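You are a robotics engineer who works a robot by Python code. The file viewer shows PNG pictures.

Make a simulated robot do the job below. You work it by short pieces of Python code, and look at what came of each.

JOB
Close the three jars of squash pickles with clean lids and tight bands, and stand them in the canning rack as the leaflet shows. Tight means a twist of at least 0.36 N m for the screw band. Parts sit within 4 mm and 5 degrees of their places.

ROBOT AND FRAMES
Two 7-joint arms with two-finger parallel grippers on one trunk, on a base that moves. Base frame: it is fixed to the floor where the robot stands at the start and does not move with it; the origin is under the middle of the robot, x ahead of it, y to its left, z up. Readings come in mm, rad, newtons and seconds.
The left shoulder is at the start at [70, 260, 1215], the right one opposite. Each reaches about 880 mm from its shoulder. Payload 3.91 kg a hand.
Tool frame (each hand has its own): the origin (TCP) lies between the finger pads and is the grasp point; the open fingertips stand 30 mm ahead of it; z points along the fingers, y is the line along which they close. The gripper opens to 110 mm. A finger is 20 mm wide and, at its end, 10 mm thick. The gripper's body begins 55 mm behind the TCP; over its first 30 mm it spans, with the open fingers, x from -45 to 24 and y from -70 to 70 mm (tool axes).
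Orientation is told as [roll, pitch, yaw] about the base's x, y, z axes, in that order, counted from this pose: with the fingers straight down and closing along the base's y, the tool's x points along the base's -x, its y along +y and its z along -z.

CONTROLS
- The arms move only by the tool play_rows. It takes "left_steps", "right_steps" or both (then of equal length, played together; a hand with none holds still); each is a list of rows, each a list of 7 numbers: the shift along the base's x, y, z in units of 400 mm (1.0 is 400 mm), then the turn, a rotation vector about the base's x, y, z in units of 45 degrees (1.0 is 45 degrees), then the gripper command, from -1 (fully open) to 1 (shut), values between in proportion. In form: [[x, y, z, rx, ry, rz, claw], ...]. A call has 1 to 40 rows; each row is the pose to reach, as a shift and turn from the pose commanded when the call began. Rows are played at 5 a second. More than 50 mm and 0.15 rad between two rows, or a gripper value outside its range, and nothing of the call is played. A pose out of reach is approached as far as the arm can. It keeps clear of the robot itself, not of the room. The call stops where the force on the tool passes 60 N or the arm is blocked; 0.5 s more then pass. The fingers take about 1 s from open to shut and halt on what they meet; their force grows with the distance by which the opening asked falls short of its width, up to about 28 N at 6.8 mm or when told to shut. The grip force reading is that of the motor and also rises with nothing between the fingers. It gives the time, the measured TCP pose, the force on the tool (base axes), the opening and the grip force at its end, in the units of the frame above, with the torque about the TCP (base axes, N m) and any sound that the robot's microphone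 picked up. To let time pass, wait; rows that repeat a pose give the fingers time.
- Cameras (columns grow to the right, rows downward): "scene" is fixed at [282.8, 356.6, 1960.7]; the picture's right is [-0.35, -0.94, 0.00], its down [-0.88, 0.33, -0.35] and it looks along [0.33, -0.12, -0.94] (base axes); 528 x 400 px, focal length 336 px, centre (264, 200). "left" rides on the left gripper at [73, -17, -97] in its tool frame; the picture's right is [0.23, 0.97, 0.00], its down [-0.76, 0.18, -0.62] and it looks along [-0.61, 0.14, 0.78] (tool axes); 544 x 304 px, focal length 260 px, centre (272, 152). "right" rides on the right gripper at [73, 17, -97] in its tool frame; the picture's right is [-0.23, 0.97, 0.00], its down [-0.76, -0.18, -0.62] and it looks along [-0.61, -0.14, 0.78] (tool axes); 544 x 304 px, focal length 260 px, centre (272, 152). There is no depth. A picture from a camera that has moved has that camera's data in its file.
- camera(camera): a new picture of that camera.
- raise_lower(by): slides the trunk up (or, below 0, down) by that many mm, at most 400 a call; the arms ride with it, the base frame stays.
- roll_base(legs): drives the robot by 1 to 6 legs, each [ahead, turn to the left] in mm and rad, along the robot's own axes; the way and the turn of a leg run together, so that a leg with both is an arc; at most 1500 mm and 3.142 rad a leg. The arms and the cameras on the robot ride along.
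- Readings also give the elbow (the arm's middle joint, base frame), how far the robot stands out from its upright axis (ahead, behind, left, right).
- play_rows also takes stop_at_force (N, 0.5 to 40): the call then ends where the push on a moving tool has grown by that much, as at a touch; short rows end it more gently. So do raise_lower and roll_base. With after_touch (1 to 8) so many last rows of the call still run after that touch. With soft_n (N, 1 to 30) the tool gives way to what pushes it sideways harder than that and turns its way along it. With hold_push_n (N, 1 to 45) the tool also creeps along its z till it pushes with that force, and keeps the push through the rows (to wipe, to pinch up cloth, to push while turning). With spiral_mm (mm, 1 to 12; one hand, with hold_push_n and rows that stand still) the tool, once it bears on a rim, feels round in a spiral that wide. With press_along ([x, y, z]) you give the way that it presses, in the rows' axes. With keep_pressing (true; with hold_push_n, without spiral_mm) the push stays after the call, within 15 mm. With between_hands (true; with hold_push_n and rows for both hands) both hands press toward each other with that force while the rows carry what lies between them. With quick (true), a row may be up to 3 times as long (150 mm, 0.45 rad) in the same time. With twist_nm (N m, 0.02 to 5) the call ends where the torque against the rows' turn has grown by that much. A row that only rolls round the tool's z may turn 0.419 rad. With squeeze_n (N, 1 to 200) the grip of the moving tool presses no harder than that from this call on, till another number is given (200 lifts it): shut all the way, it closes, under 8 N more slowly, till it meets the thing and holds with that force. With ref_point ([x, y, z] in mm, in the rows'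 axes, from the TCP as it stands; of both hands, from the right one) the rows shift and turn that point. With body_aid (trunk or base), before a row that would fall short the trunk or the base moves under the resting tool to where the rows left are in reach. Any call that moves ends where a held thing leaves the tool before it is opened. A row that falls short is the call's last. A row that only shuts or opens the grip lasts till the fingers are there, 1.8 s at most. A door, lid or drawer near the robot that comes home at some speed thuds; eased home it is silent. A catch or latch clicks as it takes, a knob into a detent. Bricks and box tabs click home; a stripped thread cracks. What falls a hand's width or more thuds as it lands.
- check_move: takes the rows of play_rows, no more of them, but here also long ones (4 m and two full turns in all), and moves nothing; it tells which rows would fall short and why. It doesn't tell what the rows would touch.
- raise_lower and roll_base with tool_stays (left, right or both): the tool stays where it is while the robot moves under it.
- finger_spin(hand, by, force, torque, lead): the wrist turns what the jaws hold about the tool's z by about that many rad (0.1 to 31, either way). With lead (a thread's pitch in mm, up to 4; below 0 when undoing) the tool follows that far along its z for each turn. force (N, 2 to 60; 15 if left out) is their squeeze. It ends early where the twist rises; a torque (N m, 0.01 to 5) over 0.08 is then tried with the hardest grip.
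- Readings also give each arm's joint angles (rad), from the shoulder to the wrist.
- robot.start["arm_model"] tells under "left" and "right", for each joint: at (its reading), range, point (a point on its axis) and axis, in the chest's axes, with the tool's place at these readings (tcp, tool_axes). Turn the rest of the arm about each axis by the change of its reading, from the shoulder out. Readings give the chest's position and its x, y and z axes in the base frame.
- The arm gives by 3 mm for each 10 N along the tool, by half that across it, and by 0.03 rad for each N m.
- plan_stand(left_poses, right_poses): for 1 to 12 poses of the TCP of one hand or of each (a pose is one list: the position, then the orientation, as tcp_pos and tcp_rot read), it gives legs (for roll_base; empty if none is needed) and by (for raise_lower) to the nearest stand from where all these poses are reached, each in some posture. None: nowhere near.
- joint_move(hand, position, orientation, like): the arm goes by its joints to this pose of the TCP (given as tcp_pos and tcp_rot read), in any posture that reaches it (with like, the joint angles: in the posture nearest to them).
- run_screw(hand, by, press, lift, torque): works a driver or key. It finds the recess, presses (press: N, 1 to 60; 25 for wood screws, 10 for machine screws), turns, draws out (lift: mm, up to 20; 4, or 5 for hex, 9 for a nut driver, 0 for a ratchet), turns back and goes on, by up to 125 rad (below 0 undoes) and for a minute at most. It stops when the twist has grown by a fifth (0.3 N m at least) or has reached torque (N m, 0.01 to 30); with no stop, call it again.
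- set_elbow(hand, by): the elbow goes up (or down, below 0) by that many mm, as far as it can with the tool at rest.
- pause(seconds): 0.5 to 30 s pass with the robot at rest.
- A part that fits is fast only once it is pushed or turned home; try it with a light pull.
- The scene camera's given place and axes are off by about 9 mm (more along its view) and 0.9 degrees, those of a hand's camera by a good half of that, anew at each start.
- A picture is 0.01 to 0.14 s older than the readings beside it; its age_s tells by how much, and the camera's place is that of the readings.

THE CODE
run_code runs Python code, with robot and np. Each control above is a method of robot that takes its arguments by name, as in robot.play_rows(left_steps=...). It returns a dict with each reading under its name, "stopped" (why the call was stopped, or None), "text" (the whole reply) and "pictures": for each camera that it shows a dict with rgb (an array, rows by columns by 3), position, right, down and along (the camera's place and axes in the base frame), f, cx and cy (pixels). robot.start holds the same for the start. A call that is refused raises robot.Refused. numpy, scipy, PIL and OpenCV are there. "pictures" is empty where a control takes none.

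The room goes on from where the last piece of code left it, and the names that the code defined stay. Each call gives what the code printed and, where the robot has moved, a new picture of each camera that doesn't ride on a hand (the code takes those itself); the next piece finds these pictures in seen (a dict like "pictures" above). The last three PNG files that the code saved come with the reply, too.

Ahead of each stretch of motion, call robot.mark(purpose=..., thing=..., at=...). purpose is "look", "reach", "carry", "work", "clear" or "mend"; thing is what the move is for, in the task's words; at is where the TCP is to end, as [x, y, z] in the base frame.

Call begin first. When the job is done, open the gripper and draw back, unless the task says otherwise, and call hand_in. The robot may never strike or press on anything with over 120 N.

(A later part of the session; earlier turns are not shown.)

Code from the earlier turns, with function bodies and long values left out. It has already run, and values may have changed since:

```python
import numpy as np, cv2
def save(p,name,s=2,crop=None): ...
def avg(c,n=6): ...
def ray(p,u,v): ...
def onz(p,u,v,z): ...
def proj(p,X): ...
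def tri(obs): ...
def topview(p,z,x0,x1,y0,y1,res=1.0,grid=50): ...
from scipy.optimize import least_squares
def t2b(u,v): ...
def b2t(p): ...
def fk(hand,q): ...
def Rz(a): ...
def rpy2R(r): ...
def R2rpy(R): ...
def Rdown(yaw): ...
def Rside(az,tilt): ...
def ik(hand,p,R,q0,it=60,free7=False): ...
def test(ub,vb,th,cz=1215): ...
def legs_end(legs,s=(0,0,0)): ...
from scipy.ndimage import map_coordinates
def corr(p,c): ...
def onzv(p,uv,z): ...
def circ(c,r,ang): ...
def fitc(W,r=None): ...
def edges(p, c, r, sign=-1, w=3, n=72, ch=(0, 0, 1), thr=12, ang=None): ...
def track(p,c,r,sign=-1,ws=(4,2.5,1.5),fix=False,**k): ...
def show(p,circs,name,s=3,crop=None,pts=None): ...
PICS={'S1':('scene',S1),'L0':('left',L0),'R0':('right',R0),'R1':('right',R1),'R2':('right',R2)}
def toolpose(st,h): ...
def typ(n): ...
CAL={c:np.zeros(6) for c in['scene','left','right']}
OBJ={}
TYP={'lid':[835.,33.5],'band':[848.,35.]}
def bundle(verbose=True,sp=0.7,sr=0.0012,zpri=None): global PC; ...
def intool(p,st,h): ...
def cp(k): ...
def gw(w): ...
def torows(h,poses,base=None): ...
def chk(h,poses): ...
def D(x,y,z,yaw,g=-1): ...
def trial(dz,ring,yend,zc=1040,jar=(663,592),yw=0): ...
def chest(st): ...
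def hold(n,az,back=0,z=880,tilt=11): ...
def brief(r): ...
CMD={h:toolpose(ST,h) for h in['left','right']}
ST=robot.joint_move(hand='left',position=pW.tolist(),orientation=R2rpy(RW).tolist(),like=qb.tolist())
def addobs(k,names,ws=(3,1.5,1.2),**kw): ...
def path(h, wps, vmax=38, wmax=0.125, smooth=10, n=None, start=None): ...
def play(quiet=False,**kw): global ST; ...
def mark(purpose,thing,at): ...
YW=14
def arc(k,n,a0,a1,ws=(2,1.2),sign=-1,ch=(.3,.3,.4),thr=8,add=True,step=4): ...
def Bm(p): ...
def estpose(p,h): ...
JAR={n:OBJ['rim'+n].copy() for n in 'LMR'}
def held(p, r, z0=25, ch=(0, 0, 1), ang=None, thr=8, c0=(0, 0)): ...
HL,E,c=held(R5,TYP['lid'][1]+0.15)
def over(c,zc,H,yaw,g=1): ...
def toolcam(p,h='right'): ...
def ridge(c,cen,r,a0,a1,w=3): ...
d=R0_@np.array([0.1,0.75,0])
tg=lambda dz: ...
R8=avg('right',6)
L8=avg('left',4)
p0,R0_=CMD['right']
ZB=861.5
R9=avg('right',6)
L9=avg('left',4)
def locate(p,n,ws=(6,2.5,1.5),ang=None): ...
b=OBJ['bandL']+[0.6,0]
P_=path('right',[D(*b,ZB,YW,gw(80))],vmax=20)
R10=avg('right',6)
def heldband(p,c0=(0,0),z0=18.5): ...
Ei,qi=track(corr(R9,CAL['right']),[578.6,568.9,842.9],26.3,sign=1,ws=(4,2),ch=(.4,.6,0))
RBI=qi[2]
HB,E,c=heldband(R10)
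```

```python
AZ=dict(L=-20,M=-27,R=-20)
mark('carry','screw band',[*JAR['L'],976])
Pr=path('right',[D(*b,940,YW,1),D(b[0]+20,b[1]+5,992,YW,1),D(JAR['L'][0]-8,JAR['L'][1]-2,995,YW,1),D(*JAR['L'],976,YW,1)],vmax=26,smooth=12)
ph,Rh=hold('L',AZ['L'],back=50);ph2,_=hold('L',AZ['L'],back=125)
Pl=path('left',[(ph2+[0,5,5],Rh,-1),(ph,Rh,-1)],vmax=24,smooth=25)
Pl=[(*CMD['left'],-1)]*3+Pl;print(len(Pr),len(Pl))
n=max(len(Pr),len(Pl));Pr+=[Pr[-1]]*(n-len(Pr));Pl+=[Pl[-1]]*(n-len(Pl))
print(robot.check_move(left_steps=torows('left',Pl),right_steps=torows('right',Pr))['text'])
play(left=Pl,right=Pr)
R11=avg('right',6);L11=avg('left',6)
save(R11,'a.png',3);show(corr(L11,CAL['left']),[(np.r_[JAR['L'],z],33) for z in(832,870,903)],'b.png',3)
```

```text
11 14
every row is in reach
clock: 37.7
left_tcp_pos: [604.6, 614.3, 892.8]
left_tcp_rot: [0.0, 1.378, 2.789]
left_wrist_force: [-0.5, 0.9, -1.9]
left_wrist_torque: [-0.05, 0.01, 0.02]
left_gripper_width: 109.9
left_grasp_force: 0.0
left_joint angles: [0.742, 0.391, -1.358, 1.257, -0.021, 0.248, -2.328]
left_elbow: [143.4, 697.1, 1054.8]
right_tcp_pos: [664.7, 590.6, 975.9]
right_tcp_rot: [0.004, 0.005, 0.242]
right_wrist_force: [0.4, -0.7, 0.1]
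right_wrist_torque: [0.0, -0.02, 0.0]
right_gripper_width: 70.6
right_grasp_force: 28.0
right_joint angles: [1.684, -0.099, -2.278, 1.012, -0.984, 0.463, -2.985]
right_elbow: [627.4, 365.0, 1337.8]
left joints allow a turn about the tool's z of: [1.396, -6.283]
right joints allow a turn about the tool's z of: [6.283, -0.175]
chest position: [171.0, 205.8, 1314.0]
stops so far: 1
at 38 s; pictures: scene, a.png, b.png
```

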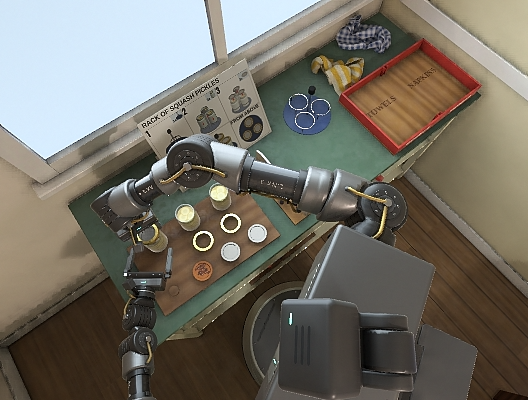

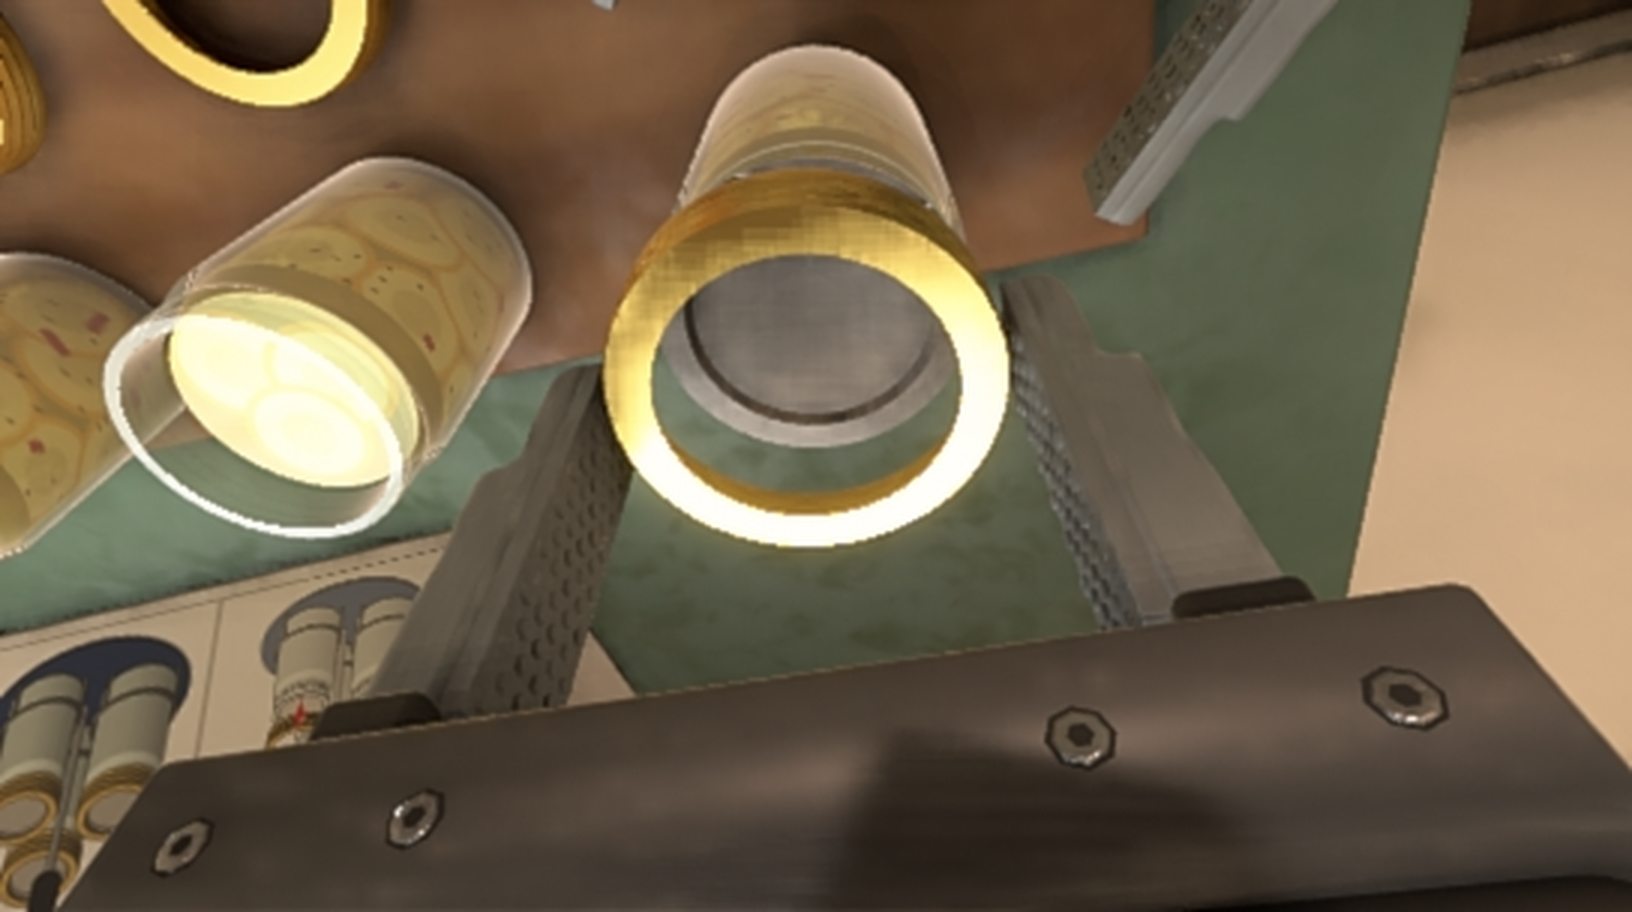

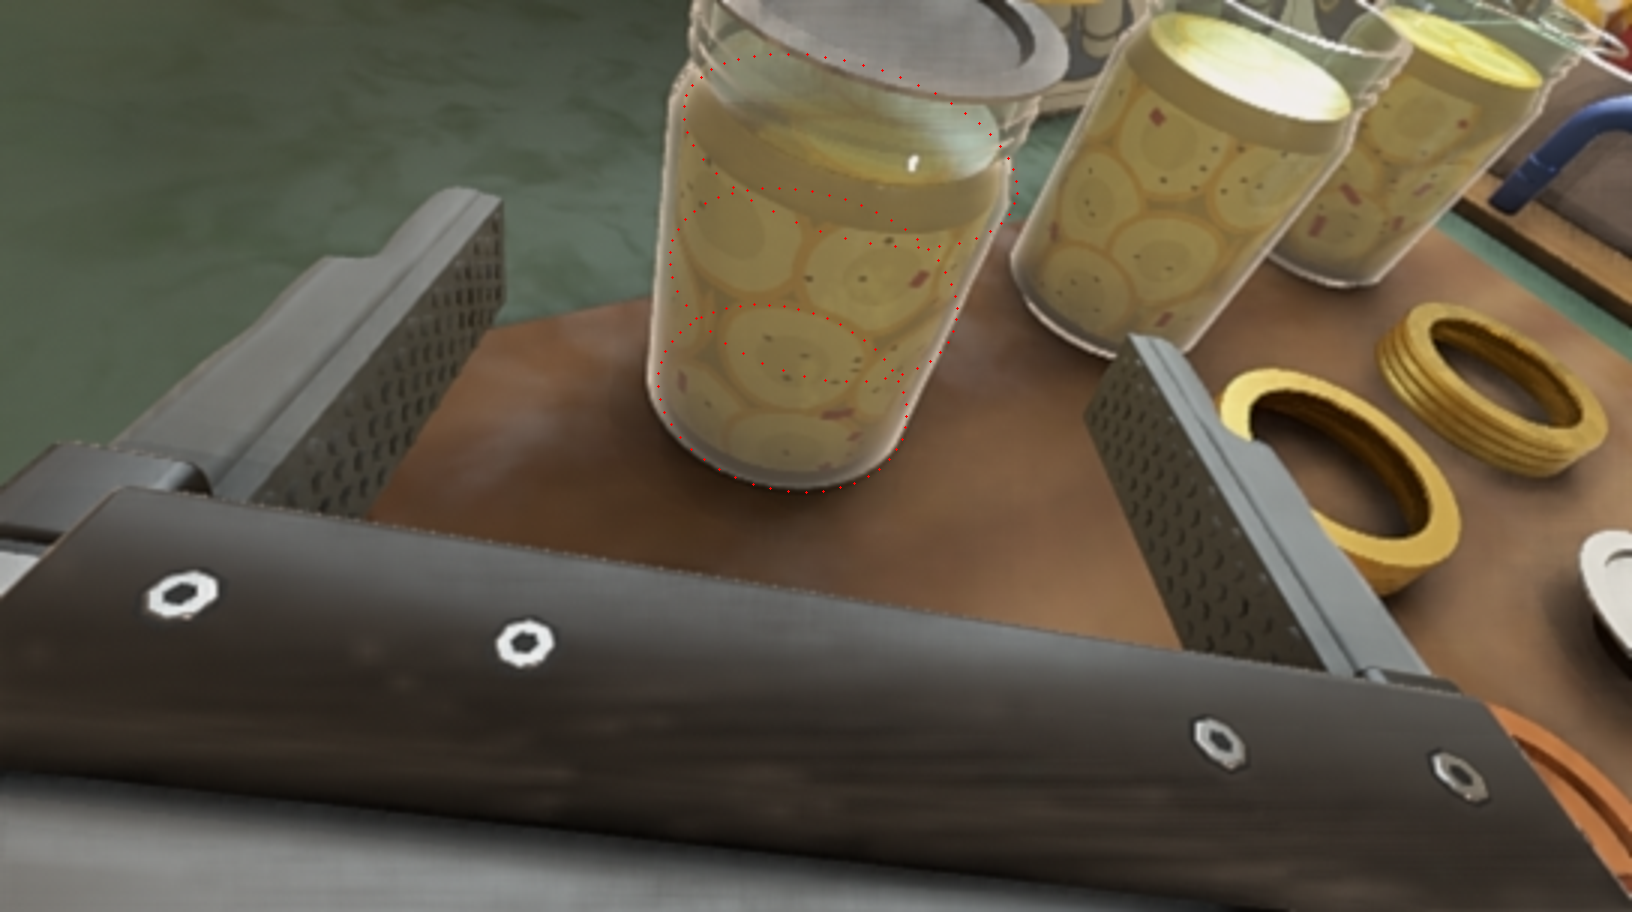

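```python
def silh(c,xy,r,zs,w=6):
    img=c['rgb'].astype(float)@np.array([.3,.3,.4]);o=c['position'];out=[]
    for sgn in(1,-1):
        d=xy-o[:2];Ld=np.linalg.norm(d);a=np.arctan2(d[1],d[0])+sgn*np.arcsin(r/Ld);T=o[:2]+np.sqrt(Ld**2-r**2)*np.array([np.cos(a),np.sin(a)]);nrm=(T-xy)/r;az=[]
        for z in zs:
            s=np.arange(-w,w,0.05);uv=proj(c,np.c_[T+np.outer(s,nrm),np.full(len(s),z)])
            v=map_coordinates(img,[uv[:,1]-.5,uv[:,0]-.5],order=1);g=v[:-16]-v[16:];k=g.argmax();Q=T+s[k+8]*nrm-o[:2];az.append(np.arctan2(Q[1],Q[0]))
        out.append(np.median(az))
    am=np.mean(out);Ld=np.linalg.norm(xy-o[:2]);return o[:2]+Ld*np.array([np.cos(am),np.sin(am)]),Ld*np.sin((out[0]-out[1])/2)
def leftfix(p,n,zs=np.arange(845,898,3)):
    c=corr(p,CAL['left']);t,R=estpose(c,'left');xy,r=silh(c,JAR[n],33.5,zs)
    off=(R.T@(np.r_[xy,880]-t));print('jar',xy.round(1),round(r,1),'in tool',off.round(1),'tcp est',t.round(1),'cmd',CMD['left'][0].round(1),R2rpy(R).round(3));return off
off=leftfix(L11,'L')
p0,R0_=CMD['left'];pg=p0+R0_@np.array([0,off[1]*0.85,50])
mark('reach','jar (to hold it)',pg)
P_=path('left',[(pg,R0_,gw(84))],vmax=18)
play(left=P_+[(pg,R0_,1)],squeeze_n=200)
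R12=avg('right',6);L12=avg('left',4)
save(R12,'a.png',3);save(L12,'b.png',2)
```

```text
jar [665.4 592.1] 34.0 in tool [-0.2 -0.2 65.8] tcp est [604.8 614.3 892.9] cmd [603.7 612.7 892.6] [-1.000e-03  1.377e+00  2.788e+00]
clock: 40.2
left_tcp_pos: [649.0, 596.2, 882.0]
left_tcp_rot: [0.016, 1.381, 2.809]
left_wrist_force: [-0.9, -0.8, 0.3]
left_wrist_torque: [0.02, -0.02, 0.02]
left_gripper_width: 66.9
left_grasp_force: 28.0
left_joint angles: [0.77, 0.243, -1.363, 1.061, -0.019, 0.291, -2.332]
left_elbow: [195.7, 668.2, 1051.8]
right_tcp_pos: [664.7, 590.5, 976.0]
right_tcp_rot: [0.004, 0.005, 0.242]
right_wrist_force: [0.9, 0.3, -0.2]
right_wrist_torque: [0.04, 0.0, 0.0]
right_gripper_width: 70.6
right_grasp_force: 28.1
right_joint angles: [1.684, -0.098, -2.278, 1.012, -0.984, 0.463, -2.985]
right_elbow: [627.4, 365.0, 1337.8]
left joints allow a turn about the tool's z of: [1.571, -5.236]
chest position: [170.9, 205.7, 1314.0]
stops so far: 1
at 40 s; pictures: scene, a.png, b.png
```

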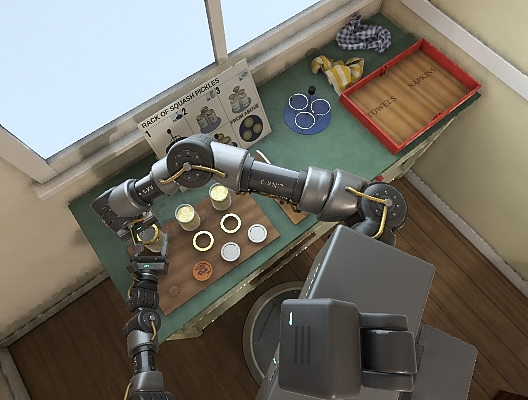

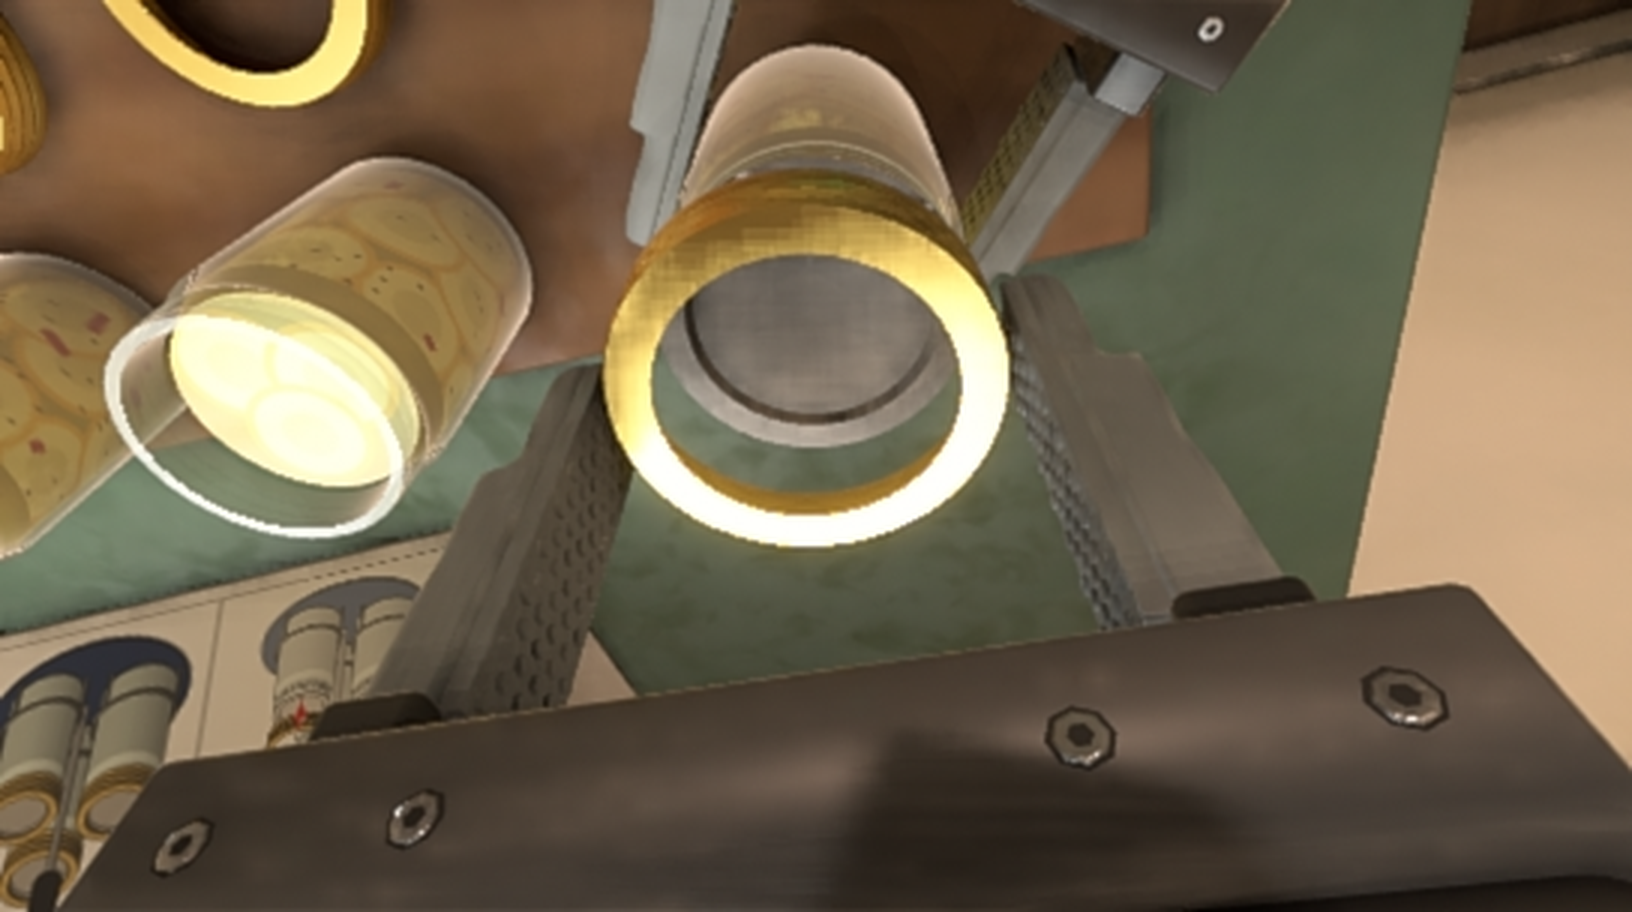

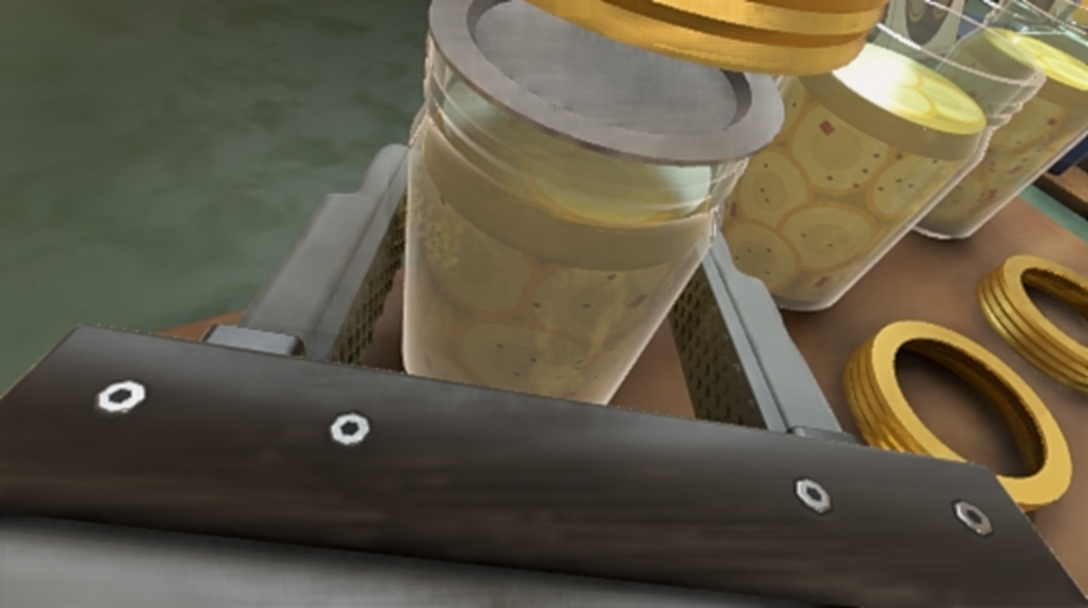

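```python
HB,E,c=heldband(R12,z0=19)
def lidthrough(p,z):
    c=toolcam(p)
    E,q=track(c,[0,0,z],32.2,ws=(7,3,1.5),ch=(1,-.5,.5),ang=np.radians(np.arange(140,245,2)),thr=5,fix=True)
    print('lid',q.round(2),'free',fitc(onzv(c,E,z)).round(2),len(E));return q[:2],E,c
q,E2,c=lidthrough(R12,49.5)
t,R=estpose(corr(R12,CAL['right']),'right');print(t.round(1),R2rpy(R).round(4),(t+R@np.r_[q,49.5]).round(1))
show(c,[(np.r_[q,49.5],32.2)],'a.png',7,(180,10,370,190),E2)
```

```text
inner [ 0.36 -0.06 26.56] 90 outer [-0.06 -0.12 34.55] 69
band [ 0.44 -0.04 18.88]
lid [-0.93  0.76 32.2 ] free [-0.94  0.76 32.19] 53
[664.3 590.5 976.1] [0.0003 0.0029 0.2453] [664.9 591.5 926.6]
at 40 s; pictures: a.png
```

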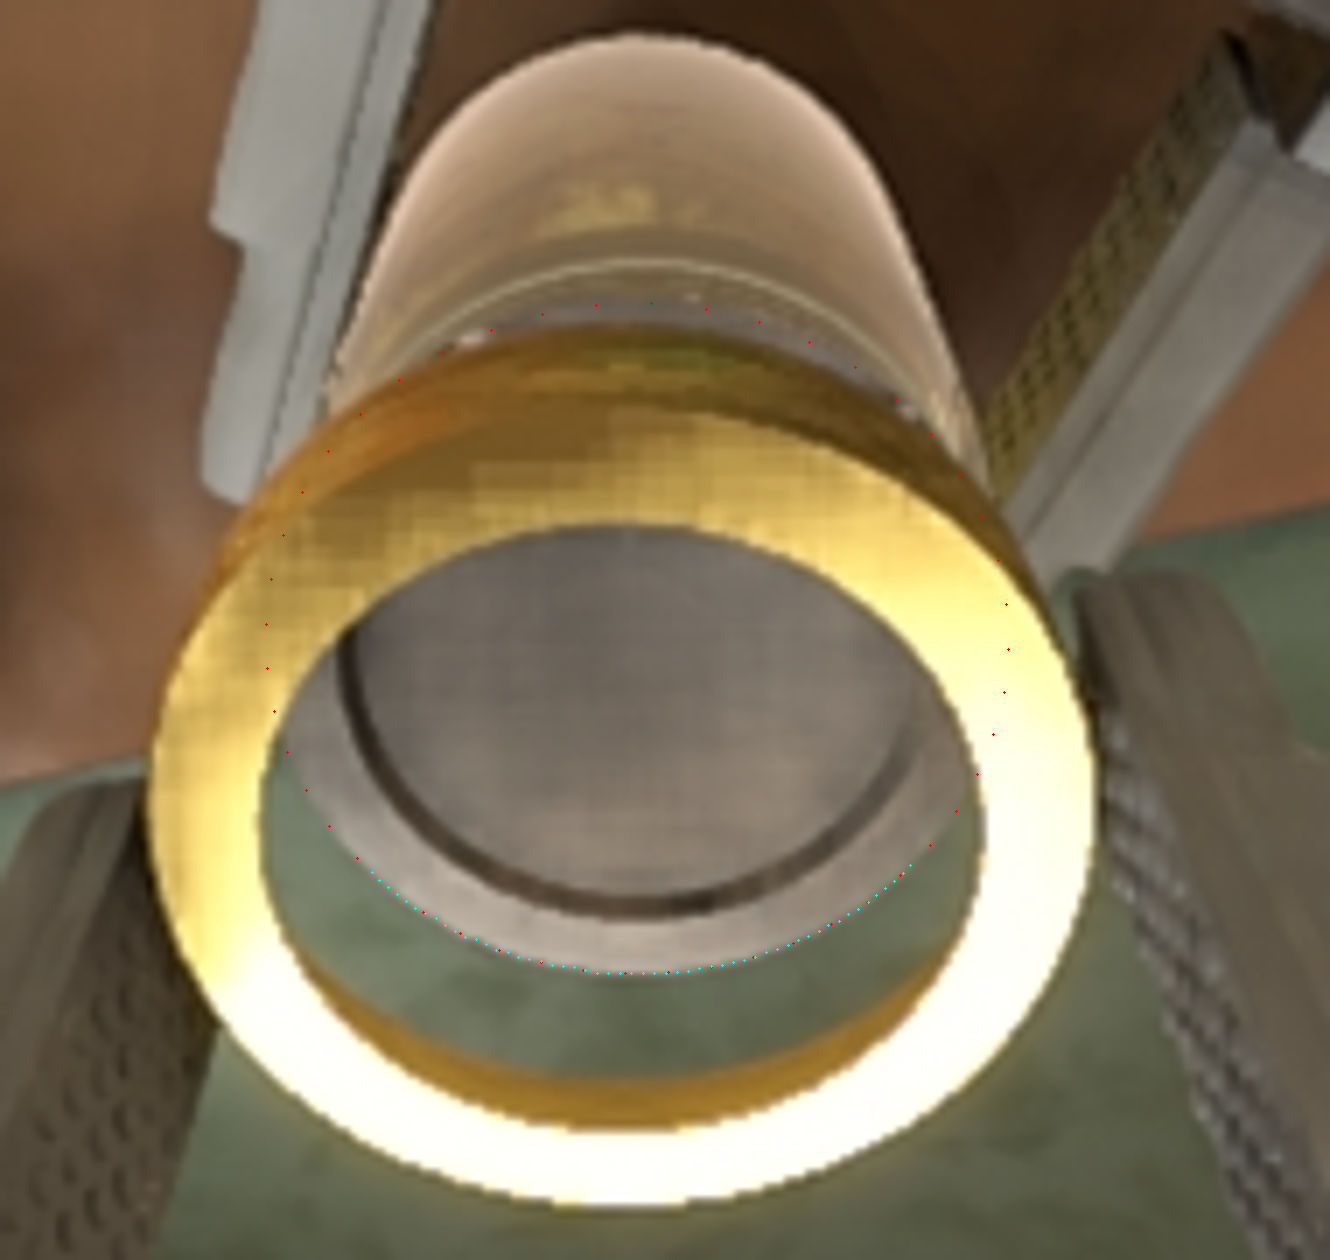

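```python
p0,R0_=CMD['right'];d=R0_@np.array([-1.25,0.8,0])
mark('carry','screw band',[p0[0]+d[0],p0[1]+d[1],950])
tg=lambda dz:(p0+[d[0],d[1],dz],R0_,1)
play(right=[tg(-5),tg(-10),tg(-14),tg(-17),tg(-20),tg(-23),tg(-26),tg(-29),tg(-31)],stop_at_force=4)
R13=avg('right',4);L13=avg('left',4)
save(R13,'a.png',6,(170,10,380,190));save(L13,'b.png',5,(180,0,460,170))
```

```text
clock: 42.2
left_tcp_pos: [649.1, 596.3, 882.0]
left_tcp_rot: [0.017, 1.383, 2.806]
left_wrist_force: [-0.3, 0.7, 0.0]
left_wrist_torque: [0.0, -0.02, -0.01]
left_gripper_width: 66.9
left_grasp_force: 28.1
left_joint angles: [0.77, 0.241, -1.363, 1.058, -0.019, 0.295, -2.332]
left_elbow: [193.6, 666.8, 1053.4]
right_tcp_pos: [663.6, 591.9, 953.6]
right_tcp_rot: [0.004, 0.005, 0.242]
right_wrist_force: [-0.2, -0.4, 0.4]
right_wrist_torque: [-0.01, 0.03, 0.0]
right_gripper_width: 70.6
right_grasp_force: 27.6
right_joint angles: [1.639, -0.117, -2.304, 0.96, -0.96, 0.463, -2.997]
right_elbow: [625.0, 368.2, 1318.3]
right joints allow a turn about the tool's z of: [6.283, -0.175]
chest position: [170.9, 205.6, 1314.0]
stops so far: 1
stopped in row 7 (right hand): the force on the tool changed by as much as was asked; the commanded pose now lies on the row's line, as far along as the tool got
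at 42 s; pictures: scene, a.png, b.png
```

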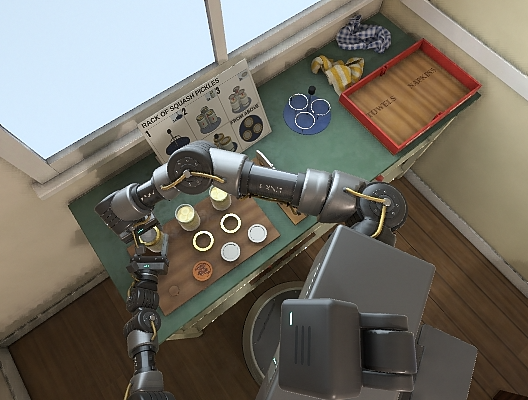

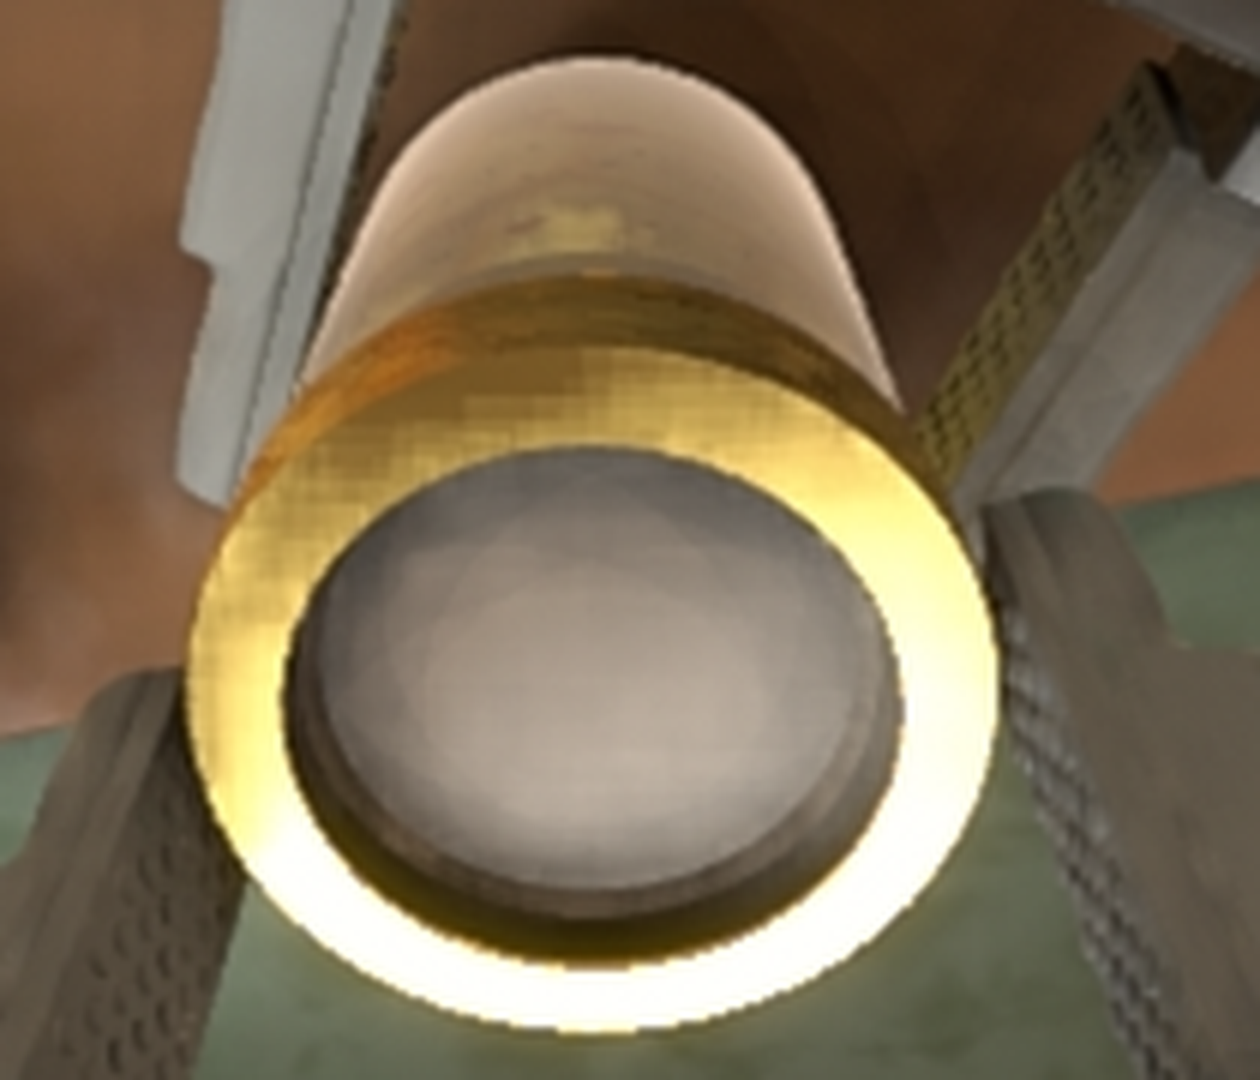

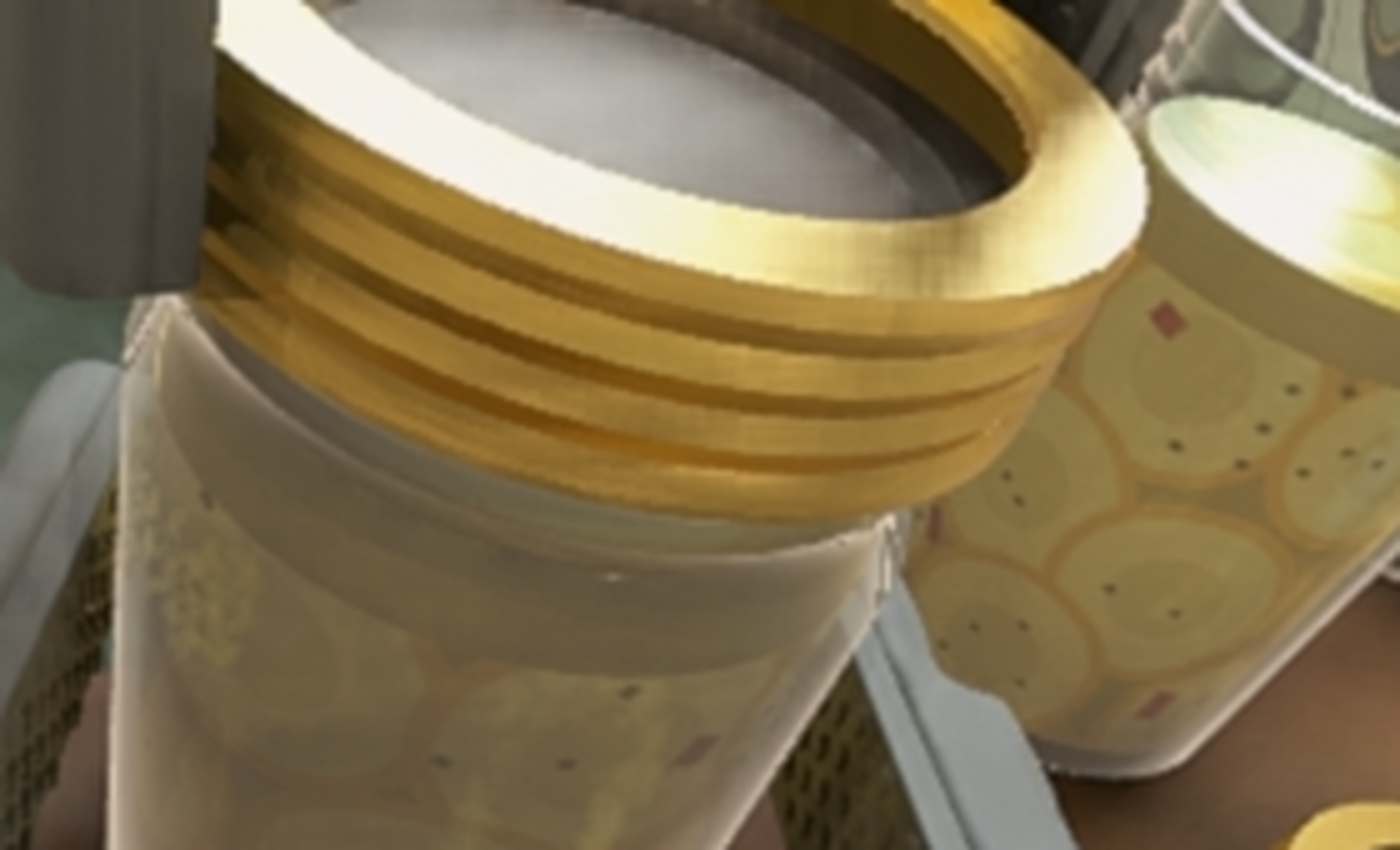

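```python
def turn(angs,**kw):
    global ST
    rows=[[0,0,0,0,0,float(-a/(np.pi/4)),1] for a in angs]
    y0=ST['right_tcp_rot'][2]
    ST=robot.play_rows(right_steps=rows,**kw);brief(ST)
    CMD['right']=toolpose(ST,'right');return ST
angs=np.cumsum([0.12,0.22]+[0.3]*11+[0.2,0.12])
print(angs[-1],robot.check_move(right_steps=[[0,0,-0.012,0,0,float(-a/(np.pi/4)),1] for a in np.linspace(0.3,5.9,20)])['text'])
mark('work','screw band',CMD['right'][0]-[0,0,4])
turn(angs,hold_push_n=6,twist_nm=0.2)
R14=avg('right',3);L14=avg('left',3)
save(R14,'a.png',2);save(L14,'b.png',5,(180,0,460,170))
```

```text
3.9599999999999995 every row is in reach
clock: 45.7
left_tcp_pos: [649.4, 596.3, 882.1]
left_tcp_rot: [0.02, 1.379, 2.812]
left_wrist_force: [3.8, 2.1, 0.6]
left_wrist_torque: [0.01, 0.12, 0.04]
left_gripper_width: 66.9
left_grasp_force: 27.6
left_joint angles: [0.773, 0.239, -1.365, 1.056, -0.023, 0.291, -2.33]
left_elbow: [196.9, 667.7, 1052.9]
right_tcp_pos: [664.2, 591.6, 950.4]
right_tcp_rot: [0.005, -0.004, 2.563]
right_wrist_force: [-5.0, -0.9, 5.4]
right_wrist_torque: [0.02, 0.05, 0.07]
right_gripper_width: 70.6
right_grasp_force: 27.7
right_joint angles: [1.37, -0.101, -1.443, 0.567, -1.482, -0.225, 0.414]
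right_elbow: [618.5, 365.1, 1245.4]
right joints allow a turn about the tool's z of: [2.443, -4.189]
chest position: [171.4, 203.7, 1314.7]
stops so far: 1
at 46 s; pictures: scene, a.png, b.png
```

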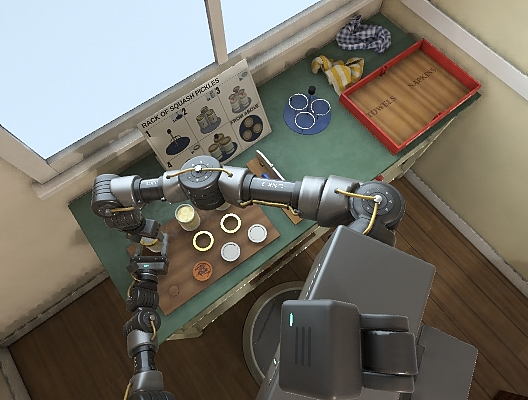

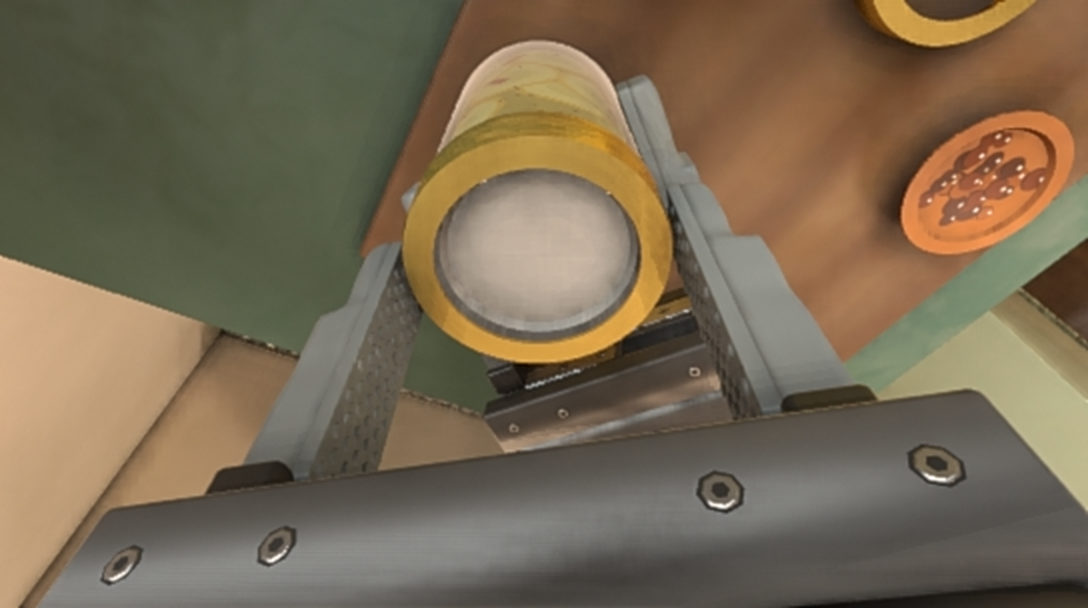

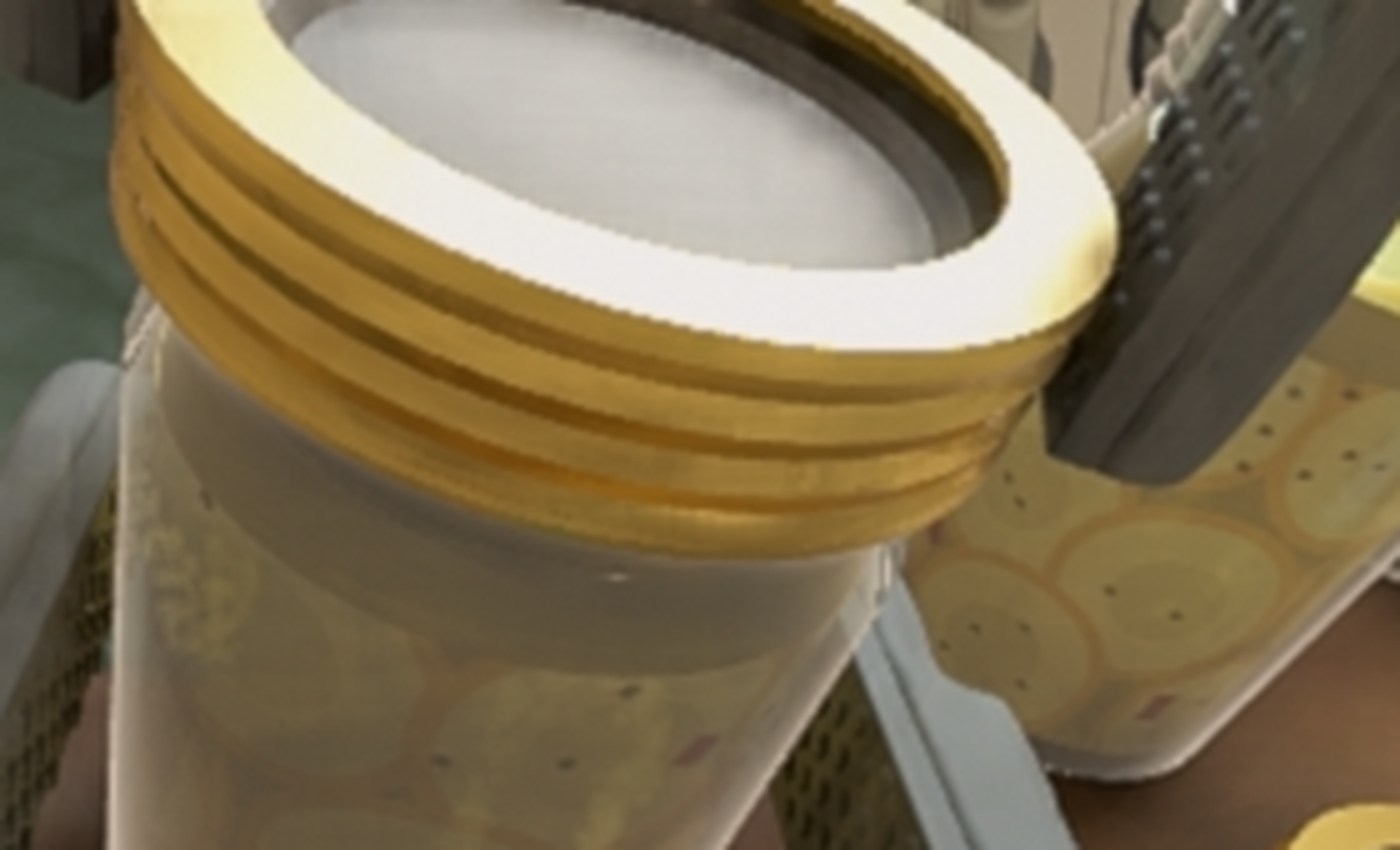

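```python
mark('work','screw band',CMD['right'][0]-[0,0,2])
turn(np.arange(1,21)*0.11,hold_push_n=5,twist_nm=0.25)
R15=avg('right',3);L15=avg('left',3)
save(R15,'a.png',2);save(L15,'b.png',5,(180,0,460,170))
```

```text
clock: 50.1
left_tcp_pos: [649.2, 596.3, 882.0]
left_tcp_rot: [0.016, 1.382, 2.805]
left_wrist_force: [1.6, 1.5, 0.5]
left_wrist_torque: [-0.01, -0.07, -0.03]
left_gripper_width: 66.9
left_grasp_force: 28.0
left_joint angles: [0.77, 0.241, -1.363, 1.058, -0.019, 0.297, -2.332]
left_elbow: [195.8, 668.9, 1049.4]
right_tcp_pos: [665.4, 593.2, 948.9]
right_tcp_rot: [0.004, 0.003, 0.364]
right_wrist_force: [-1.5, -1.6, 3.5]
right_wrist_torque: [0.01, 0.02, 0.04]
right_gripper_width: 70.6
right_grasp_force: 28.2
right_joint angles: [1.361, -0.096, -1.421, 0.571, -1.482, -0.248, 2.606]
right_elbow: [623.1, 363.9, 1243.3]
right joints allow a turn about the tool's z of: [0.349, -6.283]
chest position: [171.6, 203.3, 1314.2]
stops so far: 1
at 50 s; pictures: scene, a.png, b.png
```

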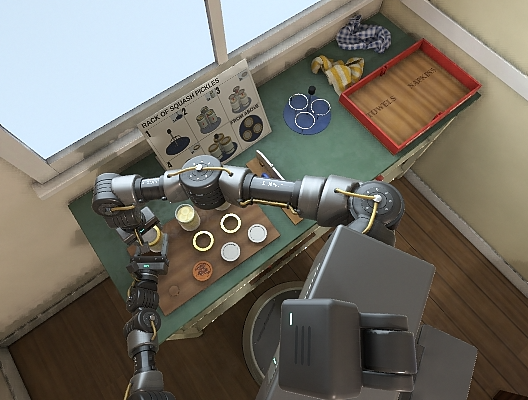

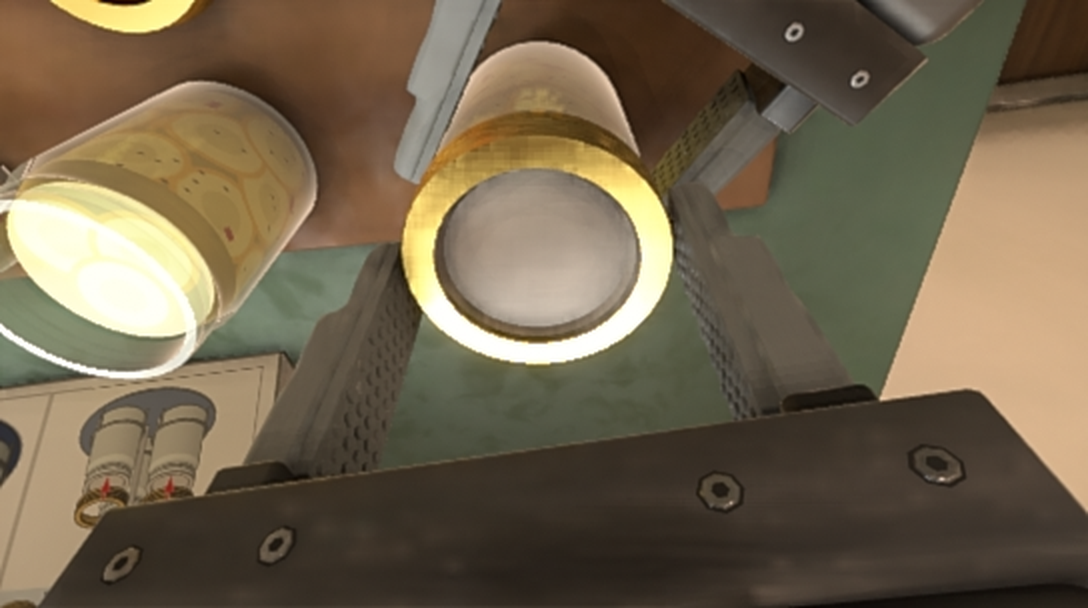

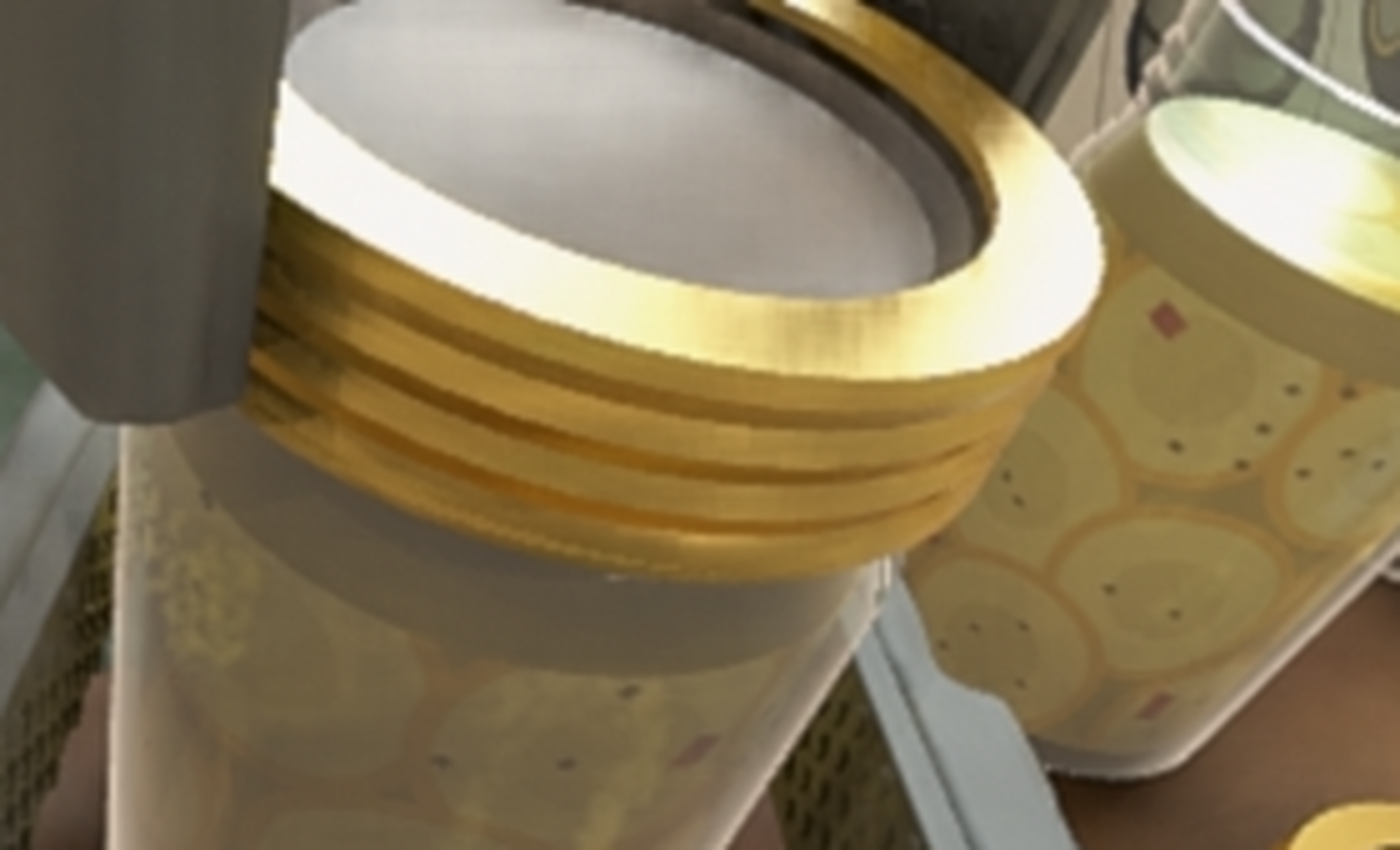

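```python
def regrip(back):
    global ST
    n=int(np.ceil(back/0.4))+1;s=np.r_[0.5,np.ones(n-2),0.5];a=np.cumsum(s)/s.sum()*back
    g=gw(82)
    rows=[[0,0,0,0,0,0,g]]+[[0,0,0,0,0,float(x/(np.pi/4)),g] for x in a]+[[0,0,0,0,0,float(back/(np.pi/4)),1]]
    ST=robot.play_rows(right_steps=rows);brief(ST);CMD['right']=toolpose(ST,'right')
mark('work','screw band',CMD['right'][0]-[0,0,1.5])
regrip(3.2)
R16=avg('right',3);HB,E,c=heldband(R16,z0=19)
turn(np.arange(1,31)*0.11,hold_push_n=4,twist_nm=0.25)
R15=avg('right',3);L15=avg('left',3)
save(R15,'a.png',2);save(L15,'b.png',5,(180,0,460,170))
```

```text
clock: 54.2
left_tcp_pos: [649.1, 595.9, 882.0]
left_tcp_rot: [0.015, 1.382, 2.805]
left_wrist_force: [1.1, -1.3, -0.2]
left_wrist_torque: [0.05, 0.0, 0.03]
left_gripper_width: 66.9
left_grasp_force: 28.2
left_joint angles: [0.771, 0.246, -1.363, 1.07, -0.021, 0.288, -2.33]
left_elbow: [192.7, 669.3, 1047.6]
right_tcp_pos: [665.0, 591.7, 948.0]
right_tcp_rot: [-0.002, 0.0, -2.716]
right_wrist_force: [-0.5, 0.5, 2.1]
right_wrist_torque: [-0.03, -0.04, -0.08]
right_gripper_width: 70.6
right_grasp_force: 28.4
right_joint angles: [1.604, -0.11, -2.234, 0.925, -1.026, 0.41, -0.098]
right_elbow: [627.3, 369.9, 1304.4]
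right joints allow a turn about the tool's z of: [3.491, -3.142]
chest position: [171.7, 203.6, 1310.8]
stops so far: 1
inner [-3.31 -0.44 27.13] 80 outer [-3.63 -0.6  35.09] 84
band [-1.57 -0.03 16.47]
clock: 58.2
left_tcp_pos: [652.1, 598.1, 882.2]
left_tcp_rot: [0.015, 1.383, 2.813]
left_wrist_force: [0.6, -0.4, 1.0]
left_wrist_torque: [0.06, -0.08, 0.49]
left_gripper_width: 66.9
left_grasp_force: 27.8
left_joint angles: [0.771, 0.246, -1.361, 1.07, -0.017, 0.281, -2.328]
left_elbow: [192.5, 670.2, 1047.0]
right_tcp_pos: [664.6, 591.2, 947.0]
right_tcp_rot: [0.001, 0.005, 1.79]
right_wrist_force: [-1.2, -1.1, 0.4]
right_wrist_torque: [0.0, -0.04, -0.49]
right_gripper_width: 70.6
right_grasp_force: 27.9
right_joint angles: [1.447, -0.091, -1.766, 0.7, -1.363, 0.061, 1.351]
right_elbow: [624.0, 367.8, 1260.0]
right joints allow a turn about the tool's z of: [1.745, -4.887]
chest position: [171.9, 203.4, 1310.7]
stops so far: 1
stopped in row 18 (right hand): the torque grew by the amount asked; the commanded pose is now the measured one
at 58 s; pictures: scene, a.png, b.png
```

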